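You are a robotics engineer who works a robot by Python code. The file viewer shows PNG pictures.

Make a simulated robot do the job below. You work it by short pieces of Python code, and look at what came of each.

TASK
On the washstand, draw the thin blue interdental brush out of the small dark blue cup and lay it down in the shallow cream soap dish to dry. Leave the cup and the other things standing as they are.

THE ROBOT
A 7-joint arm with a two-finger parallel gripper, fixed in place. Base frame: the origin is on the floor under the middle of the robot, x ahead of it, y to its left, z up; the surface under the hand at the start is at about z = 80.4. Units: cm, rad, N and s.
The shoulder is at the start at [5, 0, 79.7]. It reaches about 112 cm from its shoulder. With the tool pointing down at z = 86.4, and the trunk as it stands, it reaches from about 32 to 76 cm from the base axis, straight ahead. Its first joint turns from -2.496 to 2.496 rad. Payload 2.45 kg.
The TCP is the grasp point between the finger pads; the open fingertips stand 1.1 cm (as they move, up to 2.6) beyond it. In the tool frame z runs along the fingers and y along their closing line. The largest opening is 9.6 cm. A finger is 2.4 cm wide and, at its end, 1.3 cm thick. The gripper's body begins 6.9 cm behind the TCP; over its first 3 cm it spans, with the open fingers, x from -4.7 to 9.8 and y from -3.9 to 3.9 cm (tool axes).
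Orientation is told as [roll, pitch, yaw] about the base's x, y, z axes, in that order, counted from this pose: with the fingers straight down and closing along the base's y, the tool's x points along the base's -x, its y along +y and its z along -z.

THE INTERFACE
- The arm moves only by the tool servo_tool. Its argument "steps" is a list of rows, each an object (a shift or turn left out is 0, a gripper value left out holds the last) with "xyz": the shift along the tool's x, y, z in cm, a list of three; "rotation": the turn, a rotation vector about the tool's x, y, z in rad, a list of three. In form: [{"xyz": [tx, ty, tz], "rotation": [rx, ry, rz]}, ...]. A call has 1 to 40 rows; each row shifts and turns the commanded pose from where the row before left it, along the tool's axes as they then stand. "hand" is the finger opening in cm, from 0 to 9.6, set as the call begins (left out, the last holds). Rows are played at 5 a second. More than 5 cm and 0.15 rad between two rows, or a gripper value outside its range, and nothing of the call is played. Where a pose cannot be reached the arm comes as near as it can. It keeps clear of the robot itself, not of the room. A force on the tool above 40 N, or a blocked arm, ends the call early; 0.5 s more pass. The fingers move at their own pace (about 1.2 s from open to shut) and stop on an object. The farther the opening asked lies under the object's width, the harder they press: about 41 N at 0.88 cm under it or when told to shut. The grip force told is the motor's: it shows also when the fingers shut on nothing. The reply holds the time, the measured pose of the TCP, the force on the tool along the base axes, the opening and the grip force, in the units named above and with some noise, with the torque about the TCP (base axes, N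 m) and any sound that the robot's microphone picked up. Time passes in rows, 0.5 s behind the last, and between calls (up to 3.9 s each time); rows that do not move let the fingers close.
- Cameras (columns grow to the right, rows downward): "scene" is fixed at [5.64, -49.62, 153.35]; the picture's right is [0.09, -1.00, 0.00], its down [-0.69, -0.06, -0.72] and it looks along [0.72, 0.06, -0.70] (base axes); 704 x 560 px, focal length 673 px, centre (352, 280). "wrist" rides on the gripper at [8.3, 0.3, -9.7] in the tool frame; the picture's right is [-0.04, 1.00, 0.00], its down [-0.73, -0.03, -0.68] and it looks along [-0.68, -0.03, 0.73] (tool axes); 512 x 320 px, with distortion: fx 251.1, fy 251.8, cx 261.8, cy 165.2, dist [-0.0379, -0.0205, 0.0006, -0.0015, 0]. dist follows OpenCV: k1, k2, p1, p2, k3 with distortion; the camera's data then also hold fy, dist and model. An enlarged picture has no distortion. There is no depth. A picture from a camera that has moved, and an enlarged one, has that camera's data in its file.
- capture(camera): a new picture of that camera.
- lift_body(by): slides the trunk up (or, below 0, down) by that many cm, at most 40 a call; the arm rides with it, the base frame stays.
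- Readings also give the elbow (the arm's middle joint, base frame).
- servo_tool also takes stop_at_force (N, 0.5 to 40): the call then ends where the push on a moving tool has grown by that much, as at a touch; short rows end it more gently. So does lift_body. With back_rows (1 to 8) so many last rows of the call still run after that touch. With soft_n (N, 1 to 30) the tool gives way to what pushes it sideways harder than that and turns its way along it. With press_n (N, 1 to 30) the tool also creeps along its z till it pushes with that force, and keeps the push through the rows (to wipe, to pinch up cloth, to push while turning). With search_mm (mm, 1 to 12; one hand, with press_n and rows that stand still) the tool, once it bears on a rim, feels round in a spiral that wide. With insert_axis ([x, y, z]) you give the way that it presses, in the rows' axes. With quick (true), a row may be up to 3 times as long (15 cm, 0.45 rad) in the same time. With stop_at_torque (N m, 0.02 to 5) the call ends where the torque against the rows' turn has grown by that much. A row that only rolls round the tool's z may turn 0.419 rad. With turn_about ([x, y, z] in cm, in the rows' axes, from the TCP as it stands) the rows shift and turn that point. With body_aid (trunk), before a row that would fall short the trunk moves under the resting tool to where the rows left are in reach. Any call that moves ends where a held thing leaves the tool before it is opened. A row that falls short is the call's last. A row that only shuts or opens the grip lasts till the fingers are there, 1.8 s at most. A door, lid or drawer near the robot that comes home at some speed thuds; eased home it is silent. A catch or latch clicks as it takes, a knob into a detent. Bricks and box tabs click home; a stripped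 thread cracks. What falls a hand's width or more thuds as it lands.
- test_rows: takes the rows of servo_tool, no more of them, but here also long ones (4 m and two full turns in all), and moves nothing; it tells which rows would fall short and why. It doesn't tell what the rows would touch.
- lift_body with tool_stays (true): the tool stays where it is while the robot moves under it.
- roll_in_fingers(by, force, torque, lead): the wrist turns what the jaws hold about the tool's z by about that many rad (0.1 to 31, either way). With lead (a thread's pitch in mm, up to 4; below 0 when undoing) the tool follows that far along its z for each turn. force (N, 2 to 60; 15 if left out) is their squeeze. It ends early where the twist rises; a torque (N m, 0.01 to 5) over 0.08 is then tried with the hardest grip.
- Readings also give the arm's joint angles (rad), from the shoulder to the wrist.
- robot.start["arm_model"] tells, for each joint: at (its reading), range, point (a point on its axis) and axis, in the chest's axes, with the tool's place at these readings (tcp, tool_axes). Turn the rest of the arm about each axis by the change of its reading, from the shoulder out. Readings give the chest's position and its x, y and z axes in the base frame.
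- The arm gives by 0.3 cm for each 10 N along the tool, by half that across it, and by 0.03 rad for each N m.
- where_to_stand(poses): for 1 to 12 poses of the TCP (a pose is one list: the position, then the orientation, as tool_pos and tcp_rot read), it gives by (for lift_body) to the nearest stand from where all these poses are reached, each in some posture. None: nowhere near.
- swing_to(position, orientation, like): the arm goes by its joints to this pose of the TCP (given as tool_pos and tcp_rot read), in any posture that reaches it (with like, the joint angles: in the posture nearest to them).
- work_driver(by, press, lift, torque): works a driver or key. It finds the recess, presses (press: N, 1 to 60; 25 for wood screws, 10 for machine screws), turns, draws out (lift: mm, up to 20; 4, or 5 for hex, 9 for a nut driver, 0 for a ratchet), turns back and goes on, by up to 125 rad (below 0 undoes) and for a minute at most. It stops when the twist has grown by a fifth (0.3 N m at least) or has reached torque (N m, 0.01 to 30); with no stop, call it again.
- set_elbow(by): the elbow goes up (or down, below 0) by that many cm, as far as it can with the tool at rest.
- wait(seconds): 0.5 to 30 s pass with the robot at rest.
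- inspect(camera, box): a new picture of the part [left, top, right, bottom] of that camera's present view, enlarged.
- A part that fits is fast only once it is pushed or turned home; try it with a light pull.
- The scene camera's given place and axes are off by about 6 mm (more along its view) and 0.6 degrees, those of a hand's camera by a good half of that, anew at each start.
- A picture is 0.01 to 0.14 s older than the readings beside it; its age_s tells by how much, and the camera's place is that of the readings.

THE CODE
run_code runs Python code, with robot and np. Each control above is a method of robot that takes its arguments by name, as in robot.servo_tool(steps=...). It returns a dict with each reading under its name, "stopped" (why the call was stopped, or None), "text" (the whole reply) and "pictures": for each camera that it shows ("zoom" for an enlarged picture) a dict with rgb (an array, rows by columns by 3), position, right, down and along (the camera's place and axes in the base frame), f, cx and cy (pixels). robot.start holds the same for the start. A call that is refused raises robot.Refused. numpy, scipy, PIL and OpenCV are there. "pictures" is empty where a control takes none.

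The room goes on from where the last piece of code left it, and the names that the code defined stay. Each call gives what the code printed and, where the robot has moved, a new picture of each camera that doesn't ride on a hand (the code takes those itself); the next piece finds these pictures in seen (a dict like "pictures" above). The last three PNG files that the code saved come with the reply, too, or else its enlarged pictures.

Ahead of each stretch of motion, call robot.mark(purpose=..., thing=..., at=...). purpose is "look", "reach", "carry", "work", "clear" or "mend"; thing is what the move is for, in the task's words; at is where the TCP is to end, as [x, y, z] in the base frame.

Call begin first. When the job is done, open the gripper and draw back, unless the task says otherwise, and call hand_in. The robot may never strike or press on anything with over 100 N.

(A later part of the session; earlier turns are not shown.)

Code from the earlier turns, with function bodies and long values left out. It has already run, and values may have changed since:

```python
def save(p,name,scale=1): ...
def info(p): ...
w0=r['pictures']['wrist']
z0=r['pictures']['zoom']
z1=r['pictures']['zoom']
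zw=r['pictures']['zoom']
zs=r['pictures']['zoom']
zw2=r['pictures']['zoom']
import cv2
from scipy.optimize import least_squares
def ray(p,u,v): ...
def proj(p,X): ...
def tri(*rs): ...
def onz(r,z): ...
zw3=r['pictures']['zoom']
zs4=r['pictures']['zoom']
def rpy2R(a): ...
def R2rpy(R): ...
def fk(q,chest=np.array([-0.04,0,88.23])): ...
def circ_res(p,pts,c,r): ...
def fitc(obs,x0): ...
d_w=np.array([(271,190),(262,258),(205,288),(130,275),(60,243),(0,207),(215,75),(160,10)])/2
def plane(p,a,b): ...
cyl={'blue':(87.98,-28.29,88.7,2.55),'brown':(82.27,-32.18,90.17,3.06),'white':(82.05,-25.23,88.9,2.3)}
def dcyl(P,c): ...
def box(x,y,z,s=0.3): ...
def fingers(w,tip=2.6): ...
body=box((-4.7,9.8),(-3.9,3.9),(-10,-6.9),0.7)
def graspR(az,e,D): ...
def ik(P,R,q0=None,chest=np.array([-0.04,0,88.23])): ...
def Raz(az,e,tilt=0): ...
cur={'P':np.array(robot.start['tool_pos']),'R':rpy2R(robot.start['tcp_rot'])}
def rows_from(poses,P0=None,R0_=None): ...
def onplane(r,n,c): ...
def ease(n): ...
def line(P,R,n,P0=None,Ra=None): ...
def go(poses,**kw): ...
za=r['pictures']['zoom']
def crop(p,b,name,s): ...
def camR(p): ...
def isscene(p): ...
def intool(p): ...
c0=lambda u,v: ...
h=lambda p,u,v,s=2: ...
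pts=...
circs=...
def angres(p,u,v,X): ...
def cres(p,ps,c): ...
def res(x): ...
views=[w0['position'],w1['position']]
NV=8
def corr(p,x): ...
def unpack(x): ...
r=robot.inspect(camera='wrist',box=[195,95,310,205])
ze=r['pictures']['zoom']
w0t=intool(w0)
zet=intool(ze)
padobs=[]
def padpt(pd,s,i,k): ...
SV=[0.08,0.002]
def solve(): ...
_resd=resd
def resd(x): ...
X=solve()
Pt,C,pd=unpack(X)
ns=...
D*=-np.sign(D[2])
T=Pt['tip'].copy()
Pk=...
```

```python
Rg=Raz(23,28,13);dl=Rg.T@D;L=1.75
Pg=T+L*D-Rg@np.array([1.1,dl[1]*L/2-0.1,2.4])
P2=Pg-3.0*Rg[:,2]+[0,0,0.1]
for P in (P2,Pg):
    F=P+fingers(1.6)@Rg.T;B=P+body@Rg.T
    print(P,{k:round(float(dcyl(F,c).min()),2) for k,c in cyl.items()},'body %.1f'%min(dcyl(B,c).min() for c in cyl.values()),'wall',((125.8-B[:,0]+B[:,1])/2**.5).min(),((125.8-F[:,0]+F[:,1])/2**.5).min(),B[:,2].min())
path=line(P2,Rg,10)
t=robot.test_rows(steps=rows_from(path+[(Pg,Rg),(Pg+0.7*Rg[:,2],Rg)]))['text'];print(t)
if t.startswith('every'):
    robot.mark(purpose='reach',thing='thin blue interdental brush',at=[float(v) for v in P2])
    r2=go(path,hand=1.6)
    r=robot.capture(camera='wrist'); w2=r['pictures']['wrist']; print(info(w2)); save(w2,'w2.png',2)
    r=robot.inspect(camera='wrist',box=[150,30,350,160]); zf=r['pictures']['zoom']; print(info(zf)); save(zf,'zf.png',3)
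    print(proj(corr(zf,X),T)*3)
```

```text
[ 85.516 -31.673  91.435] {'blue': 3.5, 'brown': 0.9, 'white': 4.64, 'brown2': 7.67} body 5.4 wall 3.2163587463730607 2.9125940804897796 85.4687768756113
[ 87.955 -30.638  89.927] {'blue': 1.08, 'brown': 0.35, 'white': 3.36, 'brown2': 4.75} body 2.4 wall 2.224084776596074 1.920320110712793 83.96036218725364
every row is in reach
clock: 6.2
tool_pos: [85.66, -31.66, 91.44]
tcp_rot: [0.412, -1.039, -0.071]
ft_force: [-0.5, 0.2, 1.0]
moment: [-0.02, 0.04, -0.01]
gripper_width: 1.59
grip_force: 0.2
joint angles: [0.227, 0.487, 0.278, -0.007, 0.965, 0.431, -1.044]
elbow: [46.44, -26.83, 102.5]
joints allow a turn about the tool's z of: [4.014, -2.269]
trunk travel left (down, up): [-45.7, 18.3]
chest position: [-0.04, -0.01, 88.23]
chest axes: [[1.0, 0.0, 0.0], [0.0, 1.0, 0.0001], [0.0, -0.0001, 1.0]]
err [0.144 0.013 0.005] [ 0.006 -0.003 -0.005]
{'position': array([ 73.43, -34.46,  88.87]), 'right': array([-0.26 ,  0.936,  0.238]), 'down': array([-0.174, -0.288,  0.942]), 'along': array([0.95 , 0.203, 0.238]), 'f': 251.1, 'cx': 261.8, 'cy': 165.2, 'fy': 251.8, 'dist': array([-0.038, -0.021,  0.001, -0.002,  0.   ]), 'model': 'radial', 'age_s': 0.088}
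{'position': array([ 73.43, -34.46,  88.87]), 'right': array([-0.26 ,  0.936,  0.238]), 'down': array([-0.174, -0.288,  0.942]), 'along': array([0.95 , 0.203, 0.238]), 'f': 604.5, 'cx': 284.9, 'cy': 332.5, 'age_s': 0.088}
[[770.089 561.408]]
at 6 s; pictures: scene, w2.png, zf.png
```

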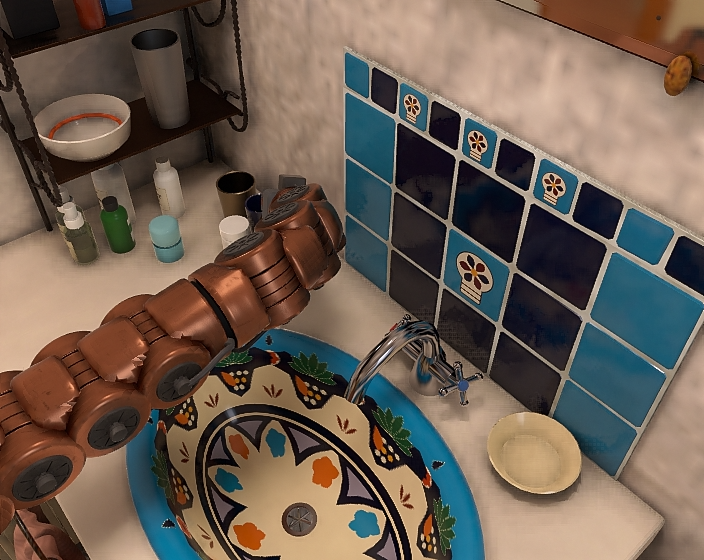

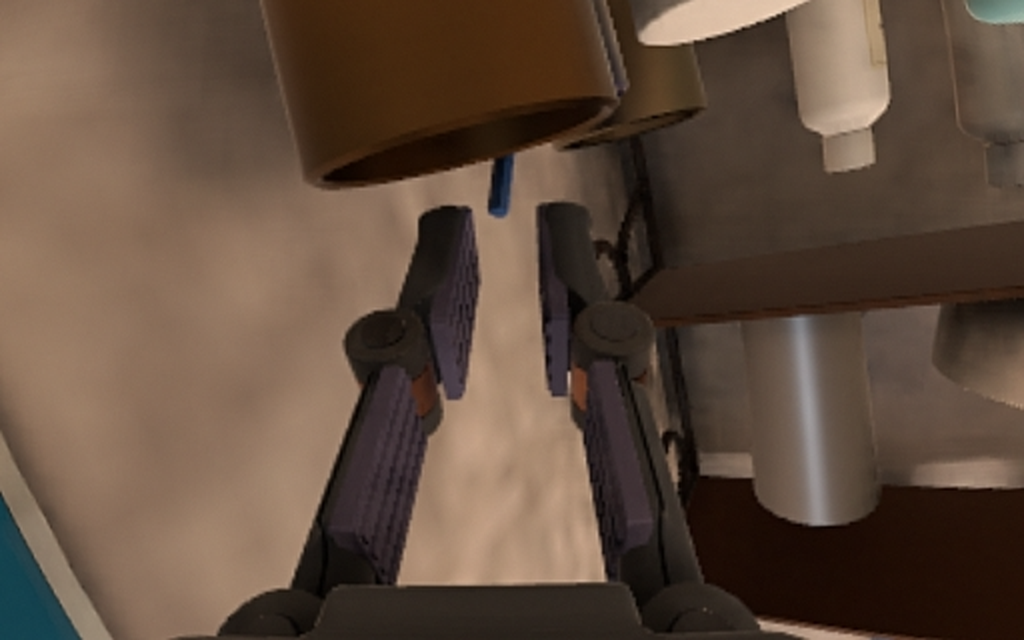

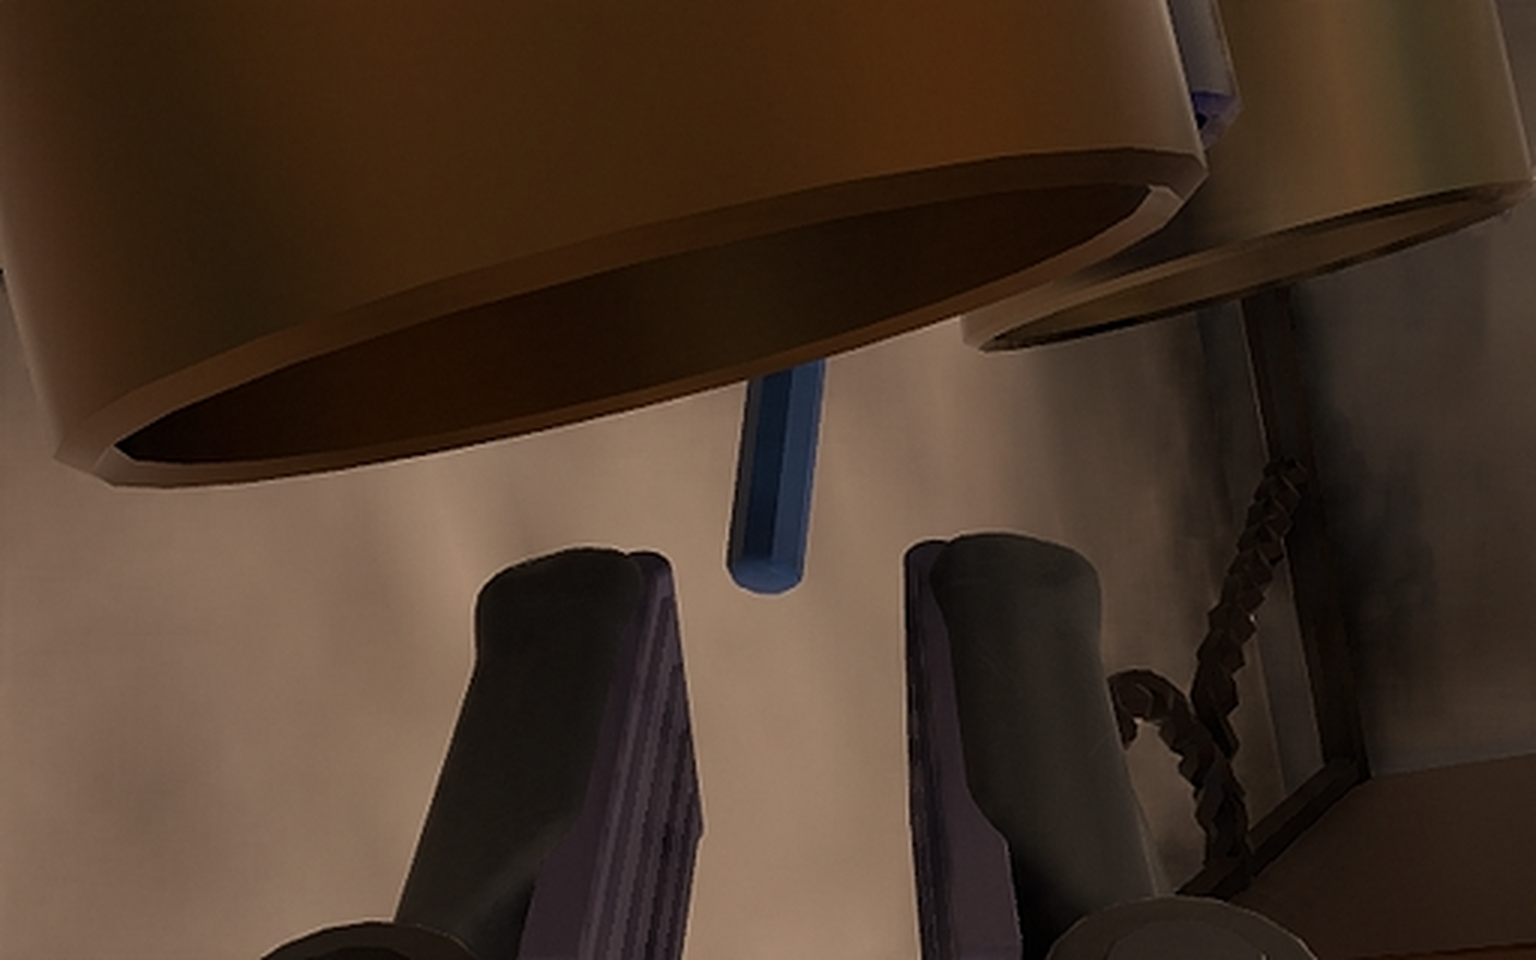

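```python
views.append(w2['position'])
pts['tip'].append(h(zf,765,575,3))
circs['brown'][0].append((zf,np.array([(55,455),(140,488),(400,462),(650,406),(900,336),(1100,262),(1208,172),(1120,148),(900,170),(650,226),(400,299),(150,387)])/3))
X=solve();Pt,C,pd=unpack(X)
T=Pt['tip'].copy();cyl['blue']=C['blue'];cyl['brown']=C['brown']
ns=np.array([plane(corr(zw,X),(374/2,460/2),(455/2,357/2)),plane(corr(zs,X),(405,243),(322,362)),plane(corr(za,X),(457/2,381/2),(468.5/2,252/2)),plane(corr(zf,X),(765/3,570/3),(785/3,380/3))])
D=np.linalg.svd(ns)[2][2];D*=-np.sign(D[2]);print(T,D)
Pm=np.array(r2['tool_pos']);Rm=rpy2R(r2['tcp_rot'])
print('tip in tool',Rm.T@(T-Pm),Rm.T@D)
for sh in ([0,0,3],[0.1,0,3],[0.1,0.1,3.1],[0.2,0.1,3.2]):
    P=Pm+Rm@np.array(sh);F=P+fingers(1.6)@Rm.T
    print(sh,Rm.T@(T-P),{k:round(float(dcyl(F,c).min()),2) for k,c in cyl.items()})
```

```text
cost 15.562142929863484 [-0.087  0.015 -0.441 -0.001  0.003  0.002  0.485  0.01   1.158  0.001  0.002  0.002] sd [0.037 0.08  0.093] [0.216 0.083 0.088]
[[ 0.005  0.034  0.018 -0.001  0.001 -0.   ]
 [-0.019  0.025 -0.035 -0.    -0.001 -0.   ]
 [ 0.018 -0.029  0.     0.001 -0.     0.   ]]
{'tip': array([ 88.421, -30.575,  89.314]), 'J1': array([ 84.276, -41.982,  90.72 ]), 'J2': array([ 84.303, -42.03 , 100.739]), 'J3': array([ 77.401, -48.868,  90.713]), 'junc': array([ 63.135, -63.209,  90.736]), 'drop': array([ 48.485, -56.285,  81.448]), 'cap': array([ 56.823, -59.031,  86.493]), 'dot': array([ 52.364, -50.632,  75.839]), 'dot2': array([ 53.425, -49.764,  75.878])}
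{'blue': array([ 90.771, -27.635,  86.563,   2.682]), 'brown': array([ 84.965, -31.721,  87.914,   3.191]), 'dish': array([ 50.567, -67.688,  82.825,   5.604])}
[[1.182 0.961]
 [2.485 4.271]
 [0.031 0.195]]
{'sp': 0.3, 'sr': 0.2, 'wp': 4.7, 'wr': 0.4, 'v': 1.6, 'tip': 0.4, 'J1': 0.8, 'J2': 0.5, 'J3': 0.0, 'junc': 0.1, 'drop': 0.3, 'cap': 0.1, 'dot': 0.0, 'dot2': 0.2, 'blue': 1.1, 'brown': 5.6, 'dish': 7.0, 'pad': 6.6, 'padp': 0.9, 'geo': 0.3}
[ 88.421 -30.575  89.314] [ 0.412  0.407 -0.815]
tip in tool [ 0.475 -0.185  3.614] [0.509 0.101 0.855]
[0, 0, 3] [ 0.475 -0.185  0.614] {'blue': 1.11, 'brown': 0.58, 'white': 3.53, 'brown2': 4.68}
[0.1, 0, 3] [ 0.375 -0.185  0.614] {'blue': 1.03, 'brown': 0.48, 'white': 3.44, 'brown2': 4.68}
[0.1, 0.1, 3.1] [ 0.375 -0.285  0.514] {'blue': 0.98, 'brown': 0.47, 'white': 3.38, 'brown2': 4.55}
[0.2, 0.1, 3.2] [ 0.275 -0.285  0.414] {'blue': 0.84, 'brown': 0.38, 'white': 3.27, 'brown2': 4.46}
at 6 s; pictures: none, as the robot has not moved
```

```python
Pg=cur['P']+cur['R']@np.array([0.2,0.05,3.0])
robot.mark(purpose='reach',thing='thin blue interdental brush',at=[float(v) for v in Pg])
r3=go(line(Pg,Rg,8),stop_at_force=6)
r=robot.capture(camera='wrist'); w3=r['pictures']['wrist']; save(w3,'w3.png',2)
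r=robot.inspect(camera='wrist',box=[170,70,340,190]); zg=r['pictures']['zoom']; save(zg,'zg.png',3)
print(proj(corr(zg,X),T)*3)
Pm=np.array(r3['tool_pos']);Rm=rpy2R(r3['tcp_rot']);print('tip in tool',Rm.T@(T-Pm),Rm.T@D)
```

```text
clock: 8.2
tool_pos: [87.88, -30.55, 89.89]
tcp_rot: [0.409, -1.038, -0.067]
ft_force: [0.0, -0.2, 0.9]
moment: [0.03, 0.0, 0.0]
gripper_width: 1.59
grip_force: 0.0
joint angles: [0.332, 0.518, 0.188, -0.04, 0.979, 0.419, -0.958]
elbow: [47.94, -26.82, 99.91]
joints allow a turn about the tool's z of: [4.014, -2.269]
trunk travel left (down, up): [-45.7, 18.3]
chest position: [-0.03, -0.01, 88.23]
chest axes: [[1.0, 0.0, -0.0001], [0.0, 1.0, 0.0001], [0.0001, -0.0001, 1.0]]
err [0.041 0.035 0.025] [ 0.004 -0.002 -0.004]
[[702.756 596.631]]
tip in tool [ 0.221 -0.292  0.701] [0.507 0.101 0.856]
at 8 s; pictures: scene, w3.png, zg.png
```

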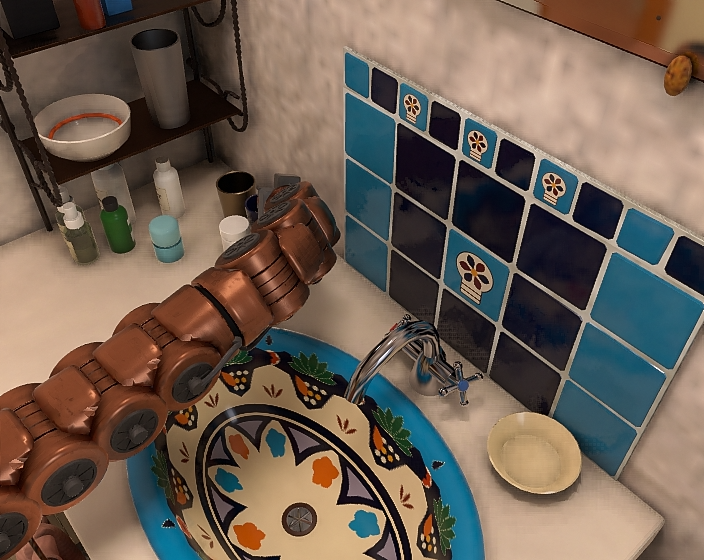

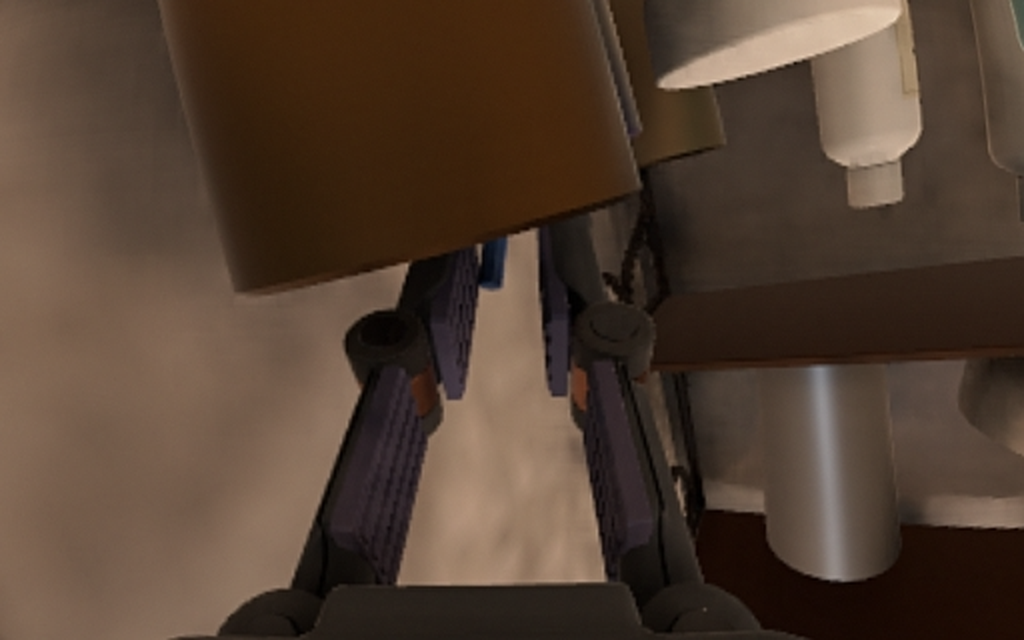

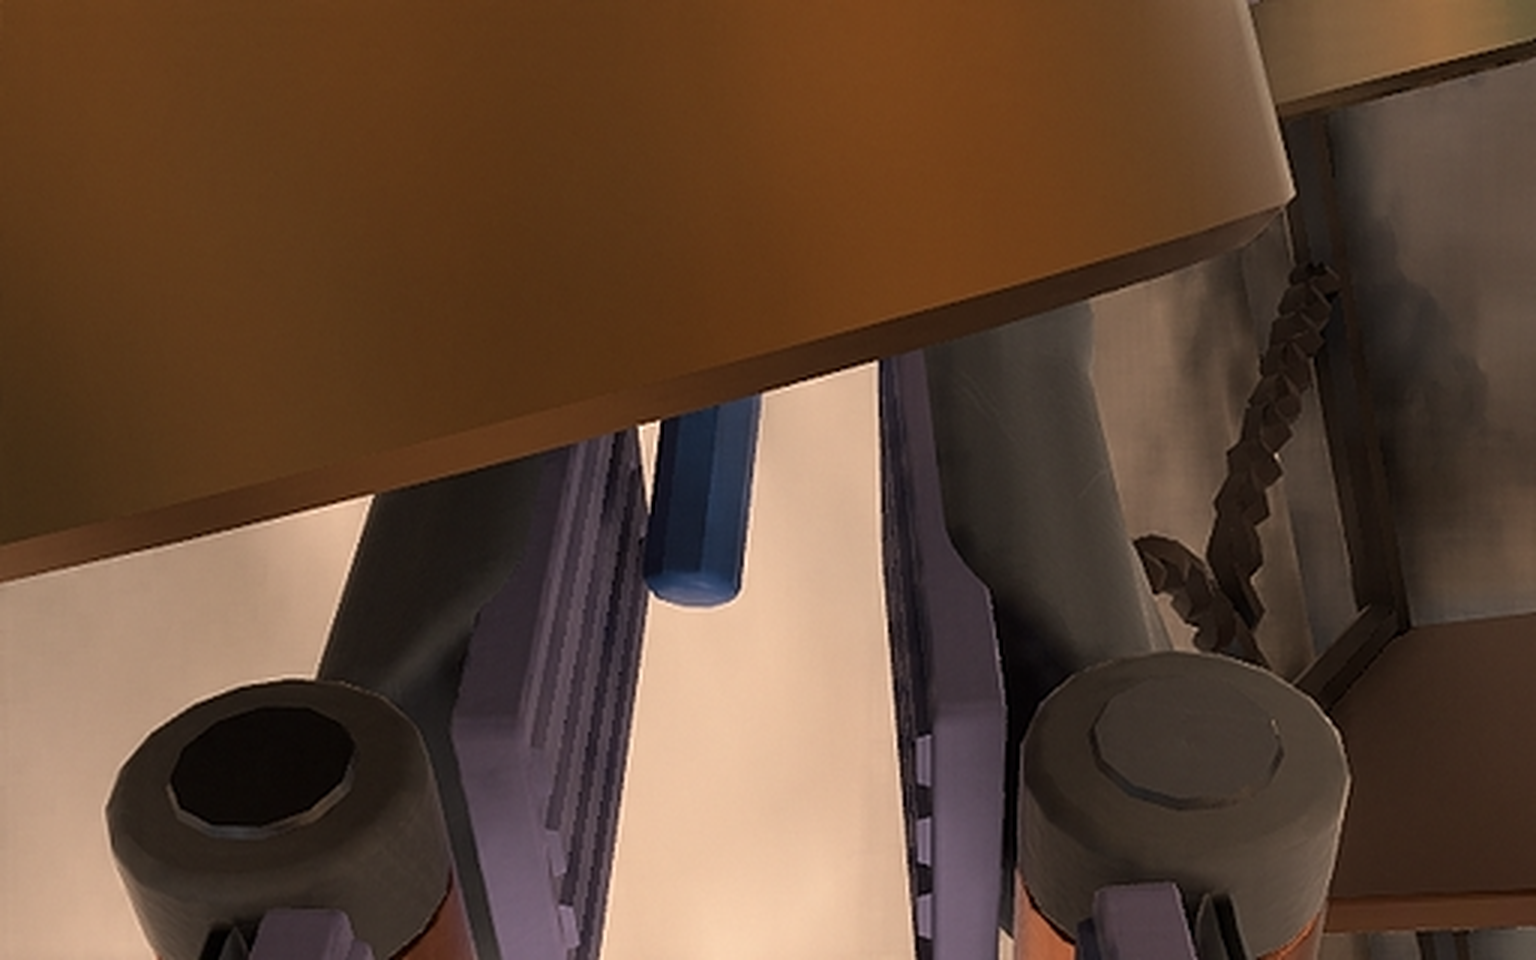

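```python
r4=go([(cur['P'],cur['R'])]*2,hand=0)
r=robot.inspect(camera='wrist',box=[170,70,340,190]); zh=r['pictures']['zoom']; save(zh,'zh.png',2)
r=robot.capture(camera='wrist'); w4=r['pictures']['wrist']; save(w4,'w4.png',2)
```

```text
clock: 9.4
tool_pos: [87.86, -30.47, 89.98]
tcp_rot: [0.422, -1.04, -0.073]
ft_force: [-0.3, 1.2, 2.0]
mean force: [-0.46, 0.6, 1.05]
moment: [0.2, -0.1, 0.09]
gripper_width: 0.51
grip_force: 39.5
joint angles: [0.333, 0.518, 0.188, -0.04, 0.986, 0.421, -0.958]
elbow: [47.61, -26.88, 99.81]
joints allow a turn about the tool's z of: [4.014, -2.269]
trunk travel left (down, up): [-45.7, 18.3]
chest position: [-0.05, -0.0, 88.23]
chest axes: [[1.0, 0.0001, 0.0001], [-0.0001, 1.0, 0.0], [-0.0001, 0.0, 1.0]]
err [0.021 0.115 0.115] [ 0.011 -0.005  0.001]
at 9 s; pictures: scene, zh.png, w4.png
```

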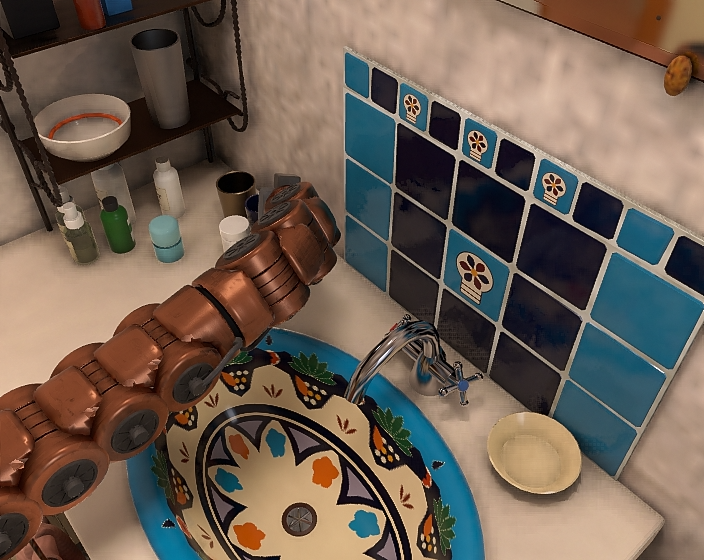

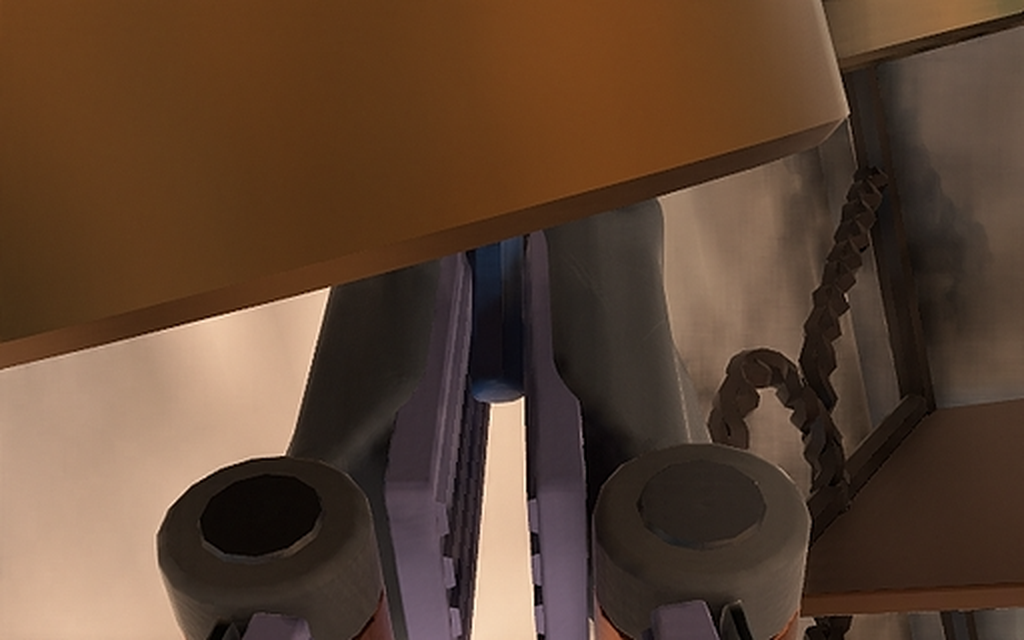

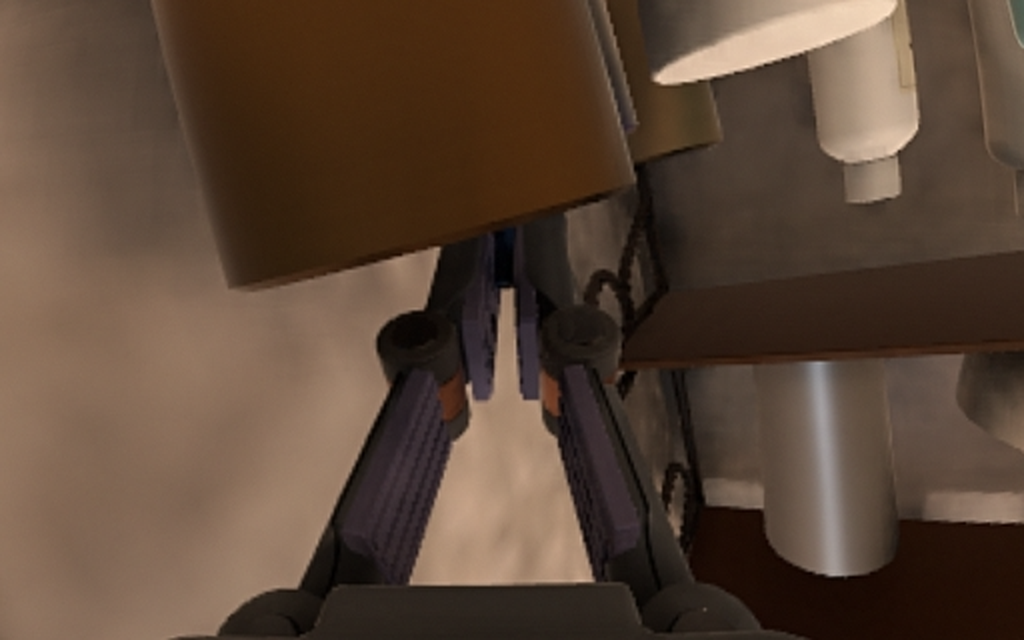

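```python
U=np.array([1,1,0])/2**.5;N=np.array([-1,1,0])/2**.5
Pl=cur['P']+np.array([0,0,9.0])-3.2*U+0.9*N
path=line(Pl,Rg,12)
t=robot.test_rows(steps=rows_from(path))['text'];print(t)
if t.startswith('every'):
    robot.mark(purpose='carry',thing='thin blue interdental brush',at=[float(v) for v in Pl])
    r5=go(path)
    r=robot.capture(camera='wrist'); w5=r['pictures']['wrist']; save(w5,'w5.png',2)
    r=robot.inspect(camera='wrist',box=[170,0,340,160]); zi=r['pictures']['zoom']; save(zi,'zi.png',3)
    r=robot.inspect(camera='scene',box=[200,130,340,280]); zj=r['pictures']['zoom']; save(zj,'zj.png')
```

```text
every row is in reach
clock: 12.1
tool_pos: [84.99, -32.18, 98.86]
tcp_rot: [0.411, -1.039, -0.067]
ft_force: [0.1, -0.8, 0.8]
moment: [0.03, 0.02, 0.03]
gripper_width: 0.51
grip_force: 39.4
joint angles: [0.394, 0.471, 0.171, -0.038, 0.916, 0.454, -0.869]
elbow: [45.41, -28.17, 106.12]
joints allow a turn about the tool's z of: [3.84, -2.269]
trunk travel left (down, up): [-45.7, 18.3]
chest position: [-0.03, -0.0, 88.23]
chest axes: [[1.0, 0.0, -0.0001], [0.0, 1.0, 0.0], [0.0001, 0.0, 1.0]]
err [ 0.051  0.032 -0.005] [ 0.005 -0.003 -0.002]
at 12 s; pictures: scene, w5.png, zi.png, zj.png
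```

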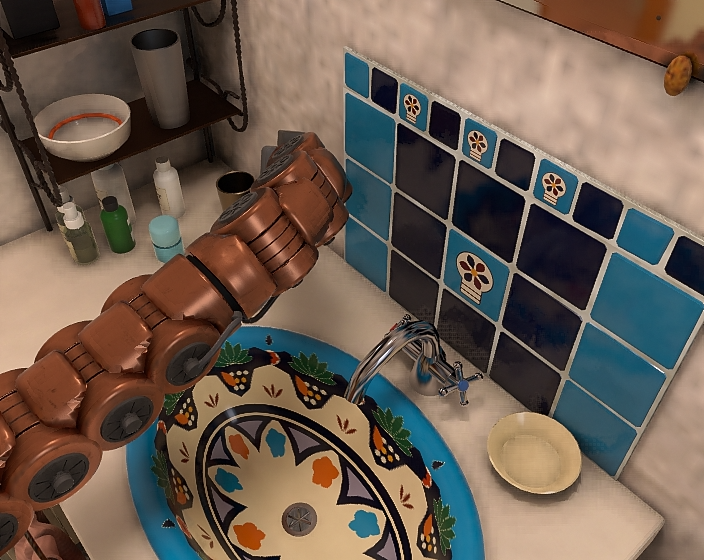

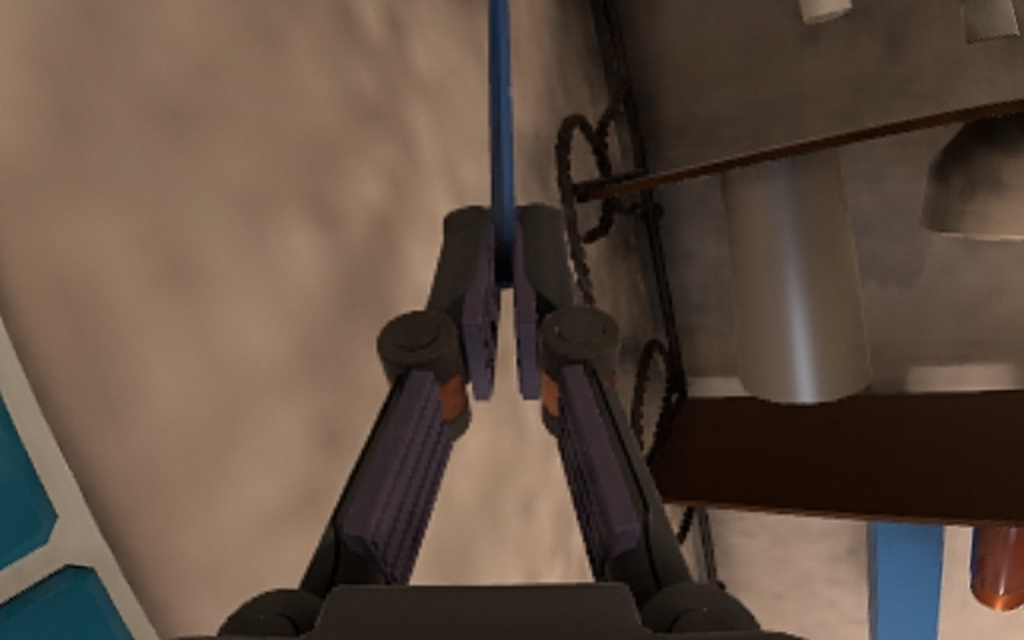

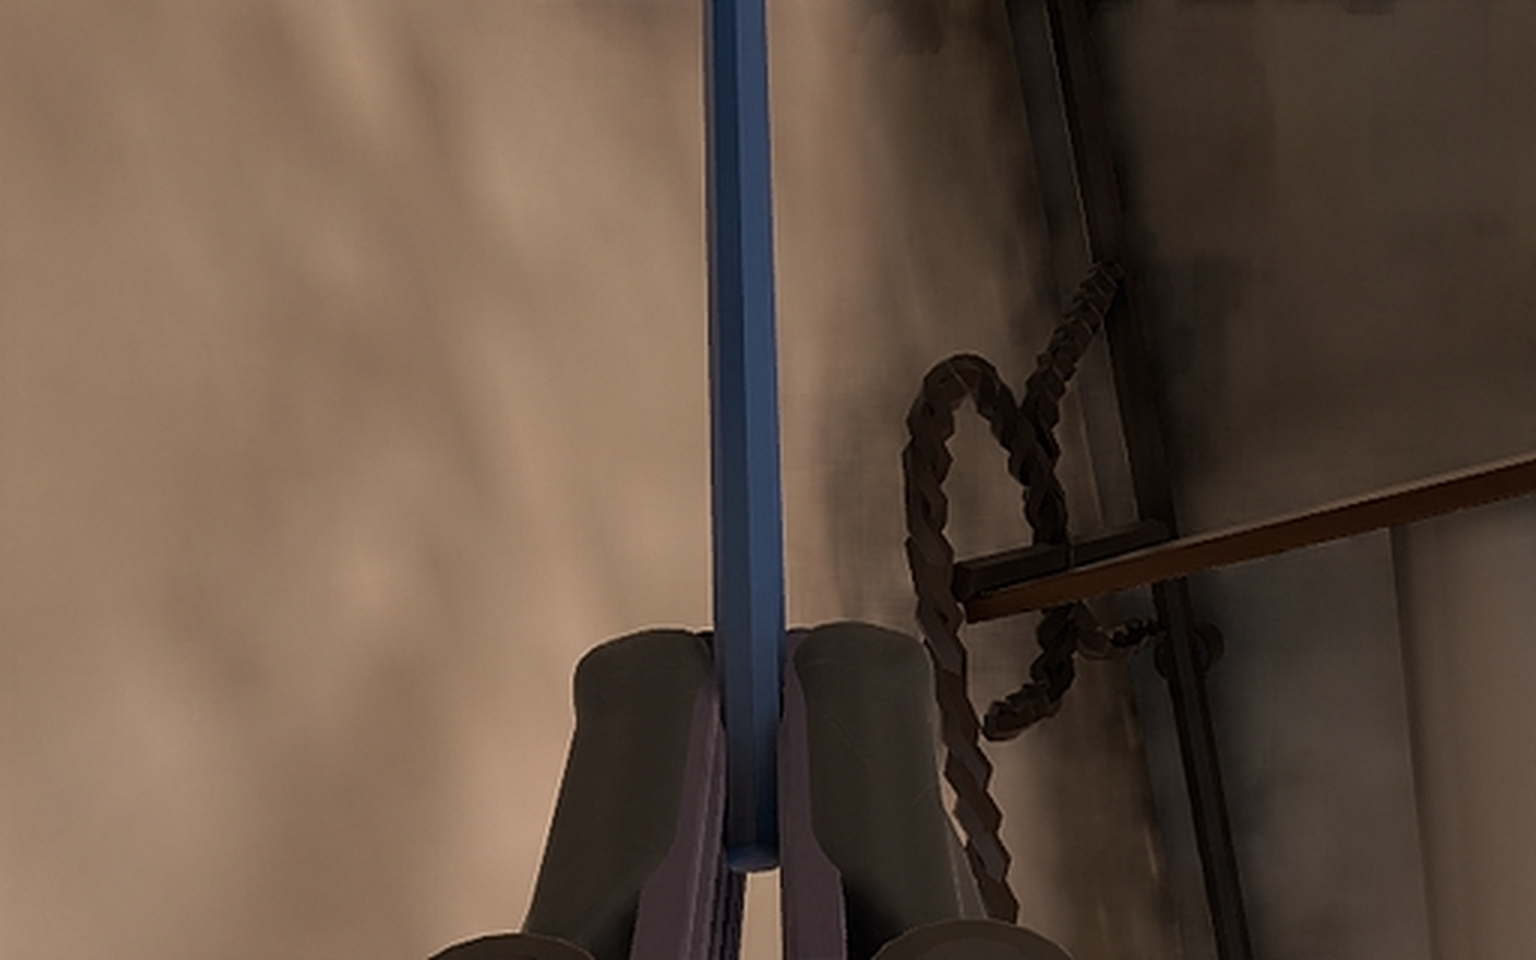

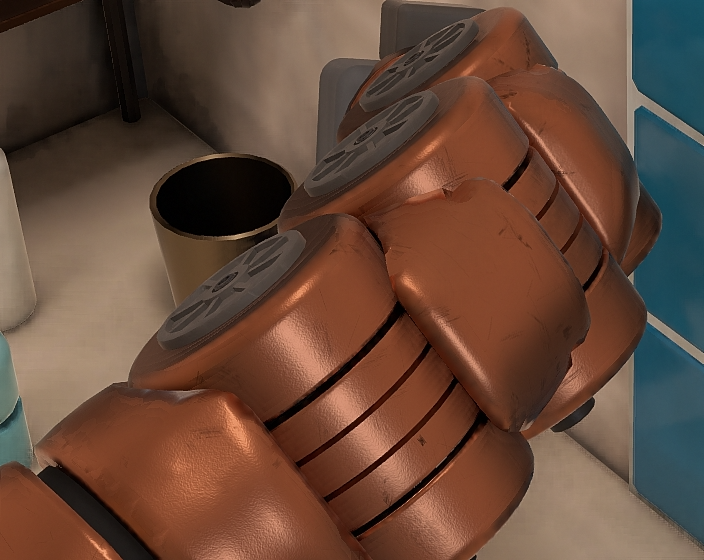

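```python
r=robot.inspect(camera='scene',box=[475,402,595,502]); zk=r['pictures']['zoom']; save(zk,'zk.png',1.5)
rim=np.array([(310,103),(250,110),(200,130),(163,165),(140,205),(129,270),(140,320),(165,365),(205,410),(250,445),(320,474),(390,486),(440,481),(490,463),(530,433),(556,395),(572,320),(563,270),(540,225),(500,178),(450,140),(385,113)])
bot=np.array([(305,209),(250,218),(210,255),(192,305),(203,365),(240,418),(300,450),(360,458),(420,447),(460,410),(473,355),(460,295),(420,248),(365,218)])
def ell(P):
    (cx,cy),(a,b),ang=cv2.fitEllipse((P[:,:2]*100).astype(np.float32));return np.round([cx/100,cy/100,a/100,b/100,ang],2)
for z in (82.5,83,83.5): print('rim',z,ell(np.array([onz(ray(corr(z1,X),*q),z) for q in rim])))
for z in (80.6,81): print('bot',z,ell(np.array([onz(ray(corr(z1,X),*q),z) for q in bot])))
for z in np.arange(82,84.6,0.3):
    cx,cy,a,b,ang=ell(np.array([onz(ray(corr(z1,X),*q),z) for q in rim]))
    W=np.array([onz(ray(corr(zw3,X),*q),z) for q in d_w])[:,:2]-[cx,cy];c,s=np.cos(np.radians(ang)),np.sin(np.radians(ang))
    print(round(z,1),np.hypot((W@[c,s])/(a/2),(W@[-s,c])/(b/2)))
zit=corr(intool(zi),X)
for v,ul,ur in ((5,704,767),(300,708,776),(600,713,786)):
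    o,a=ray(zit,ul/3,v/3);_,b=ray(zit,ur/3,v/3);m=(a+b)/2;print(o+m*0.59/np.linalg.norm(a-b),onplane((o,m),[0.86,0,-0.51],0.86*0.22-0.51*0.7))
```

```text
rim 82.5 [ 50.78 -67.79  11.18  11.25  47.52]
rim 83 [ 50.46 -67.66  11.1   11.17  47.52]
rim 83.5 [ 50.14 -67.53  11.02  11.1   47.52]
bot 80.6 [ 50.57 -67.68   7.27   7.49  61.26]
bot 81 [ 50.32 -67.58   7.23   7.45  61.26]
82.0 [0.871 0.866 0.952 1.032 1.094 1.163 0.96  1.026]
82.3 [0.918 0.908 0.969 1.024 1.068 1.125 0.991 1.043]
82.6 [0.966 0.95  0.988 1.02  1.045 1.089 1.024 1.063]
82.9 [1.015 0.994 1.01  1.017 1.023 1.053 1.06  1.087]
83.2 [1.064 1.038 1.034 1.018 1.005 1.02  1.096 1.111]
83.5 [1.114 1.085 1.062 1.023 0.99  0.99  1.133 1.137]
83.8 [1.163 1.13  1.09  1.03  0.977 0.961 1.172 1.165]
84.1 [1.215 1.178 1.12  1.039 0.967 0.934 1.214 1.197]
84.4 [1.266 1.226 1.153 1.052 0.961 0.911 1.256 1.23 ]
[ 4.987 -0.024  7.399] [ 4.826 -0.072  8.466]
[3.283 0.004 4.461] [ 2.997 -0.045  5.382]
[1.783 0.035 1.898] [ 1.384 -0.013  2.662]
at 12 s; pictures: zk.png
```

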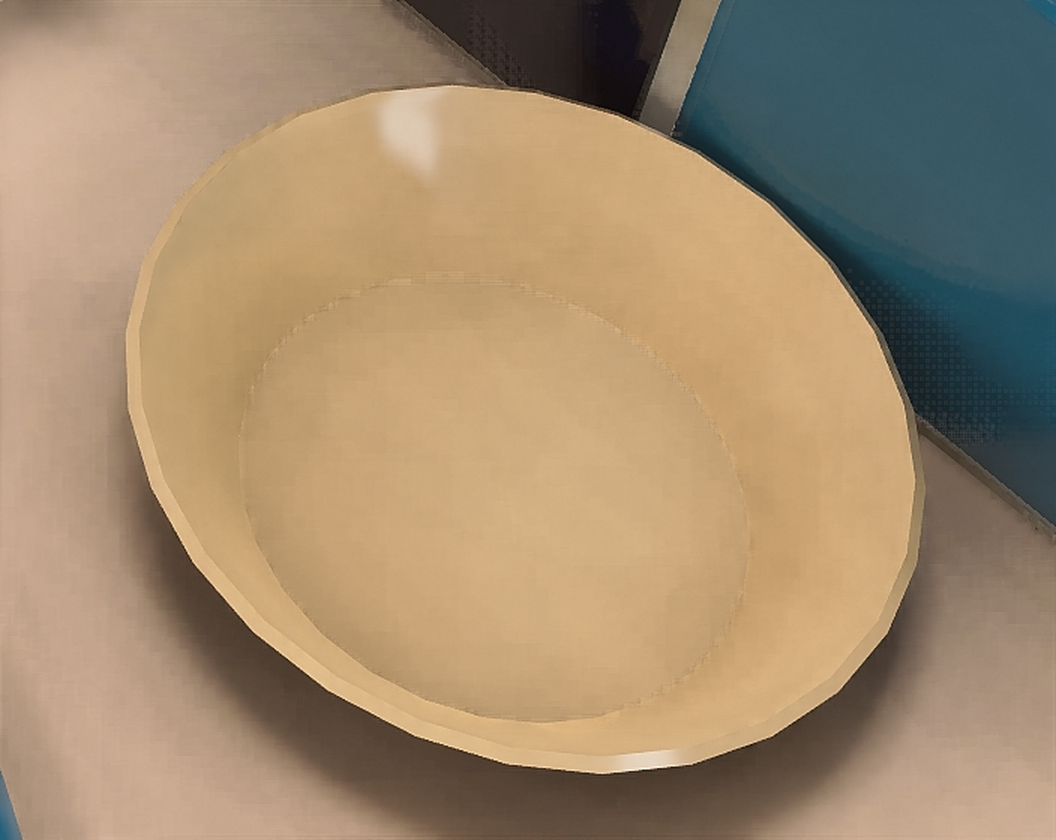

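```python
from scipy.interpolate import CubicSpline
Hh=np.array([0.28,0,0.65]);Db=np.array([np.sin(np.radians(32)),0,np.cos(np.radians(32))]);Lb=10.1
DC=np.array([50.5,-67.7,83.0])
azp=-27;ep=50
Rp=Raz(azp,ep,180);hd=np.array([np.cos(np.radians(azp)),np.sin(np.radians(azp)),0])
Fp=DC+3.9*hd+[0,0,3.0]
Ppp=Fp-Rp@(Hh+Lb*Db);print(Ppp,Rp@Db)
def trap(n,a=0.2):
    t=(np.arange(n)+0.5)/n;v=np.minimum(1,np.minimum(t,1-t)/a);v=np.sin(v*np.pi/2);return np.cumsum(v)/v.sum()
def bez(Q,s):
    Q=np.array(Q,float)
    while len(Q)>1:Q=Q[:-1]*(1-s)+Q[1:]*s
    return Q[0]
ctrl=[cur['P'],[66,-32,109],[42,-52,113],Ppp]
path=[(bez(ctrl,s),Raz(23+(azp-23)*s,28+(ep-28)*s,13+167*s)) for s in trap(32)]
brush=Hh+np.linspace(0,11,23)[:,None]*Db
cam=box((5,12),(-3,3),(-14,-6.9),1)
th=np.linspace(0,2*np.pi,16)
wr=np.array([[7*np.cos(a),7*np.sin(a),z] for a in th for z in np.arange(-28,-11,2)])
tap=np.array([[58.5,-54,81],[58.5,-54,88],[59,-54.5,92],[57,-51.5,95],[55,-49.5,95],[53,-47.5,93],[52.3,-46,88]])
tap=np.vstack([np.linspace(a,b,6) for a,b in zip(tap[:-1],tap[1:])]+[np.linspace([55,-57.2,86.5],[58.6,-60.8,86.5],5),np.linspace([56.8,-59,89],[64,-50,89],8)])
for i,(P,R) in enumerate(path):
    if i%2==0: continue
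    o=[]
    for S in (brush,np.vstack([body,cam]),wr):
        W=P+S@R.T
        o.append('wall %.1f tap %.1f cup %.1f z %.1f'%(((125.5-W[:,0]+W[:,1])/2**.5).min(),np.linalg.norm(W[:,None]-tap[None],axis=2).min()-1.8,min(dcyl(W,c).min() for c in cyl.values()),W[:,2].min()))
    print(i,P.round(0),' | '.join(o))
rows=rows_from(path+[(Ppp-[0,0,4.5],Rp)])
print(max(np.linalg.norm(r['rotation']) for r in rows),max(np.linalg.norm(r['xyz']) for r in rows[:-1]),robot.test_rows(steps=rows)['text'])
```

```text
[ 44.853 -64.823  89.439] [ 0.847 -0.432 -0.309]
1 [ 84. -32.  99.] wall 5.8 tap 27.1 cup 2.5 z 89.5 | wall 3.7 tap 11.4 cup 10.6 z 91.8 | wall 4.1 tap 11.6 cup 16.2 z 99.0
3 [ 81. -32. 101.] wall 8.2 tap 25.6 cup 3.2 z 91.0 | wall 5.5 tap 13.7 cup 13.9 z 93.6 | wall 6.5 tap 12.5 cup 19.3 z 100.6
5 [ 77. -33. 103.] wall 10.7 tap 23.6 cup 5.5 z 93.2 | wall 8.1 tap 14.5 cup 18.7 z 96.2 | wall 9.4 tap 13.3 cup 23.9 z 102.9
7 [ 73. -34. 104.] wall 12.9 tap 21.7 cup 8.7 z 95.4 | wall 10.8 tap 15.7 cup 23.6 z 99.2 | wall 12.2 tap 13.0 cup 28.7 z 104.8
9 [ 68. -36. 105.] wall 14.6 tap 20.1 cup 12.2 z 97.3 | wall 13.5 tap 14.8 cup 28.2 z 102.2 | wall 14.4 tap 12.7 cup 33.3 z 106.6
11 [ 64. -38. 106.] wall 16.0 tap 16.8 cup 15.6 z 99.0 | wall 15.2 tap 12.9 cup 32.3 z 104.9 | wall 16.4 tap 13.6 cup 37.4 z 107.7
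13 [ 60. -41. 107.] wall 16.4 tap 13.8 cup 18.9 z 100.3 | wall 16.0 tap 12.1 cup 35.6 z 107.2 | wall 17.9 tap 15.1 cup 40.7 z 108.7
15 [ 57. -44. 107.] wall 15.9 tap 11.3 cup 21.9 z 101.0 | wall 16.7 tap 12.6 cup 37.9 z 107.7 | wall 18.9 tap 17.1 cup 43.4 z 108.9
17 [ 53. -47. 106.] wall 14.9 tap 8.8 cup 25.0 z 101.2 | wall 17.4 tap 14.0 cup 39.6 z 106.8 | wall 19.4 tap 18.8 cup 45.5 z 108.8
19 [ 50. -50. 105.] wall 13.2 tap 6.0 cup 28.1 z 100.7 | wall 18.0 tap 15.1 cup 40.7 z 105.4 | wall 19.6 tap 19.9 cup 47.2 z 107.9
21 [ 48. -53. 103.] wall 11.1 tap 3.0 cup 31.3 z 99.3 | wall 18.3 tap 15.1 cup 41.5 z 103.6 | wall 19.1 tap 19.9 cup 48.3 z 106.6
23 [ 46. -56. 101.] wall 8.7 tap 2.8 cup 34.7 z 97.2 | wall 15.3 tap 14.0 cup 42.4 z 101.4 | wall 18.2 tap 18.8 cup 48.9 z 104.4
25 [ 45. -59.  98.] wall 6.0 tap 3.6 cup 38.3 z 94.1 | wall 11.8 tap 12.7 cup 43.5 z 98.6 | wall 16.9 tap 17.0 cup 48.8 z 101.6
27 [ 45. -62.  94.] wall 3.3 tap 5.1 cup 41.9 z 90.3 | wall 8.6 tap 12.2 cup 44.7 z 95.4 | wall 15.2 tap 15.0 cup 48.4 z 98.1
29 [ 45. -64.  91.] wall 1.3 tap 7.0 cup 44.5 z 87.0 | wall 6.5 tap 12.6 cup 45.6 z 92.7 | wall 13.6 tap 13.6 cup 47.7 z 95.3
31 [ 45. -65.  89.] wall 0.6 tap 8.0 cup 45.5 z 85.7 | wall 5.7 tap 12.3 cup 45.9 z 91.7 | wall 13.0 tap 13.2 cup 47.4 z 94.2
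0.1322586899054988 2.4193590807267813 every row is in reach
at 12 s; pictures: scene
```

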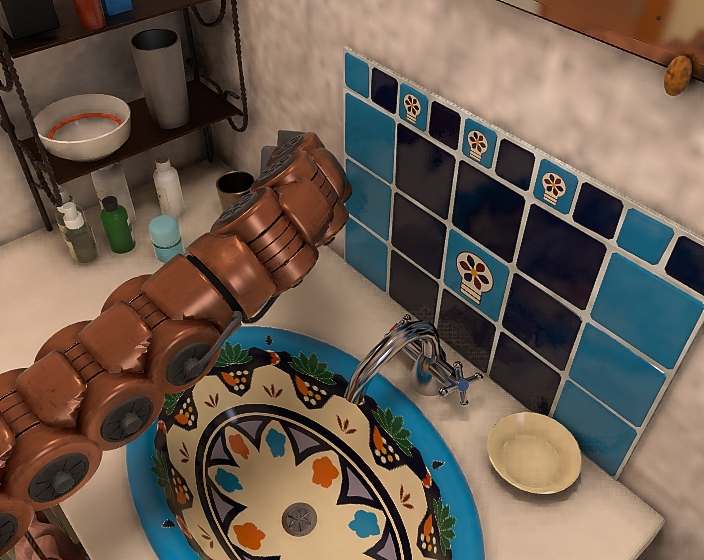

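```python
Pq=Ppp-1.6*hd+[0,0,1.0]
ctrl=[cur['P'],[65,-32,108],[39,-55,114],Pq]
path=[(bez(ctrl,s),Raz(23+(azp-23)*s,28+(ep-28)*s,13+167*s)) for s in trap(32)]
m=[]
for P,R in path:
    W=P+np.vstack([brush,body,cam,wr])@R.T
    m.append((((125.5-W[:,0]+W[:,1])/2**.5).min(),np.linalg.norm(W[:,None]-tap[None],axis=2).min()-1.8,min(dcyl(W,c).min() for c in cyl.values())))
m=np.min(m,0);print(m)
t=robot.test_rows(steps=rows_from(path+[(Ppp-[0,0,4.5],Rp)]))['text'];print(t)
if t.startswith('every') and m[0]>1.8 and m[1]>4:
    robot.mark(purpose='carry',thing='thin blue interdental brush',at=[float(v) for v in Pq])
    r6=go(path)
    r=robot.capture(camera='wrist'); w6=r['pictures']['wrist']; save(w6,'w6.png',2)
    r=robot.inspect(camera='scene',box=[450,370,620,510]); zl=r['pictures']['zoom']; save(zl,'zl.png',1.5)
    r=robot.inspect(camera='scene',box=[200,160,340,280]); zm=r['pictures']['zoom']; save(zm,'zm.png')
```

```text
[2.16  3.197 2.387]
every row is in reach
at 12 s; pictures: scene
```

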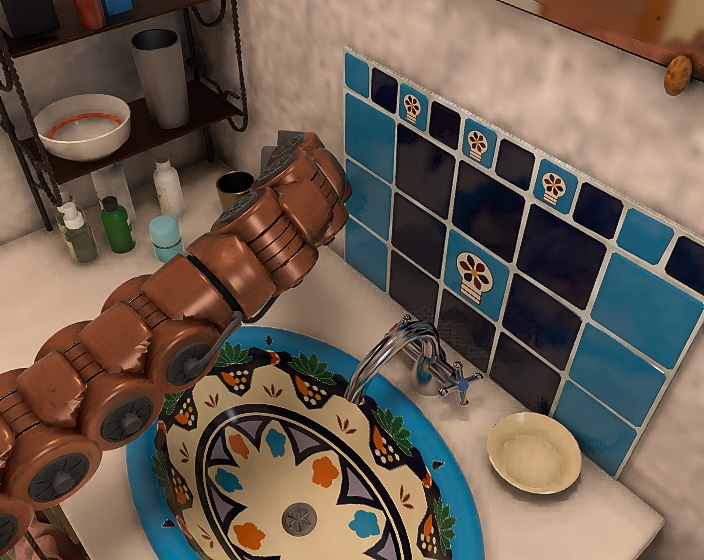

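```python
ctrl=[cur['P'],[65,-32,109],[39,-57,118],Pq]
path=[(bez(ctrl,s),Raz(23+(azp-23)*s,28+(ep-28)*s,13+167*s)) for s in trap(32)]
m=[]
for P,R in path:
    W=P+np.vstack([brush,body,cam,wr])@R.T
    m.append((((125.5-W[:,0]+W[:,1])/2**.5).min(),np.linalg.norm(W[:,None]-tap[None],axis=2).min()-1.8,min(dcyl(W,c).min() for c in cyl.values())))
print(np.array(m)[:,1].round(1));m=np.min(m,0);print(m)
t=robot.test_rows(steps=rows_from(path+[(Ppp-[0,0,4.5],Rp)]))['text'];print(t)
if t.startswith('every') and m[0]>1.8 and m[1]>4:
    robot.mark(purpose='carry',thing='thin blue interdental brush',at=[float(v) for v in Pq])
    r6=go(path)
    r=robot.capture(camera='wrist'); w6=r['pictures']['wrist']; save(w6,'w6.png',2)
    r=robot.inspect(camera='scene',box=[450,370,620,510]); zl=r['pictures']['zoom']; save(zl,'zl.png',1.5)
    r=robot.inspect(camera='scene',box=[200,160,340,280]); zm=r['pictures']['zoom']; save(zm,'zm.png')
```

```text
[10.9 11.4 12.2 12.4 12.9 13.2 13.1 12.8 12.9 13.  13.6 13.6 13.4 13.7 12.8 11.7 10.7  9.5  8.4  7.1  6.   5.2  5.2  5.9  7.   6.4  6.   6.3  7.2
  7.5  7.9  8.1]
[2.16  5.16  2.441]
every row is in reach
clock: 18.9
tool_pos: [43.36, -64.09, 90.34]
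tcp_rot: [-0.006, 0.696, 2.667]
ft_force: [-0.2, -0.1, -0.4]
moment: [0.0, 0.0, 0.0]
gripper_width: 0.56
grip_force: 39.4
joint angles: [1.157, 0.271, 0.031, 0.276, 0.606, 0.258, 2.056]
elbow: [19.56, -38.06, 119.24]
joints allow a turn about the tool's z of: [0.873, -5.061]
trunk travel left (down, up): [-45.7, 18.3]
chest position: [-0.04, -0.01, 88.23]
chest axes: [[1.0, 0.0, 0.0], [0.0, 1.0, 0.0002], [0.0, -0.0002, 1.0]]
err [-0.067  0.006 -0.099] [ 0.005 -0.     0.   ]
at 19 s; pictures: scene, w6.png, zl.png, zm.png
```

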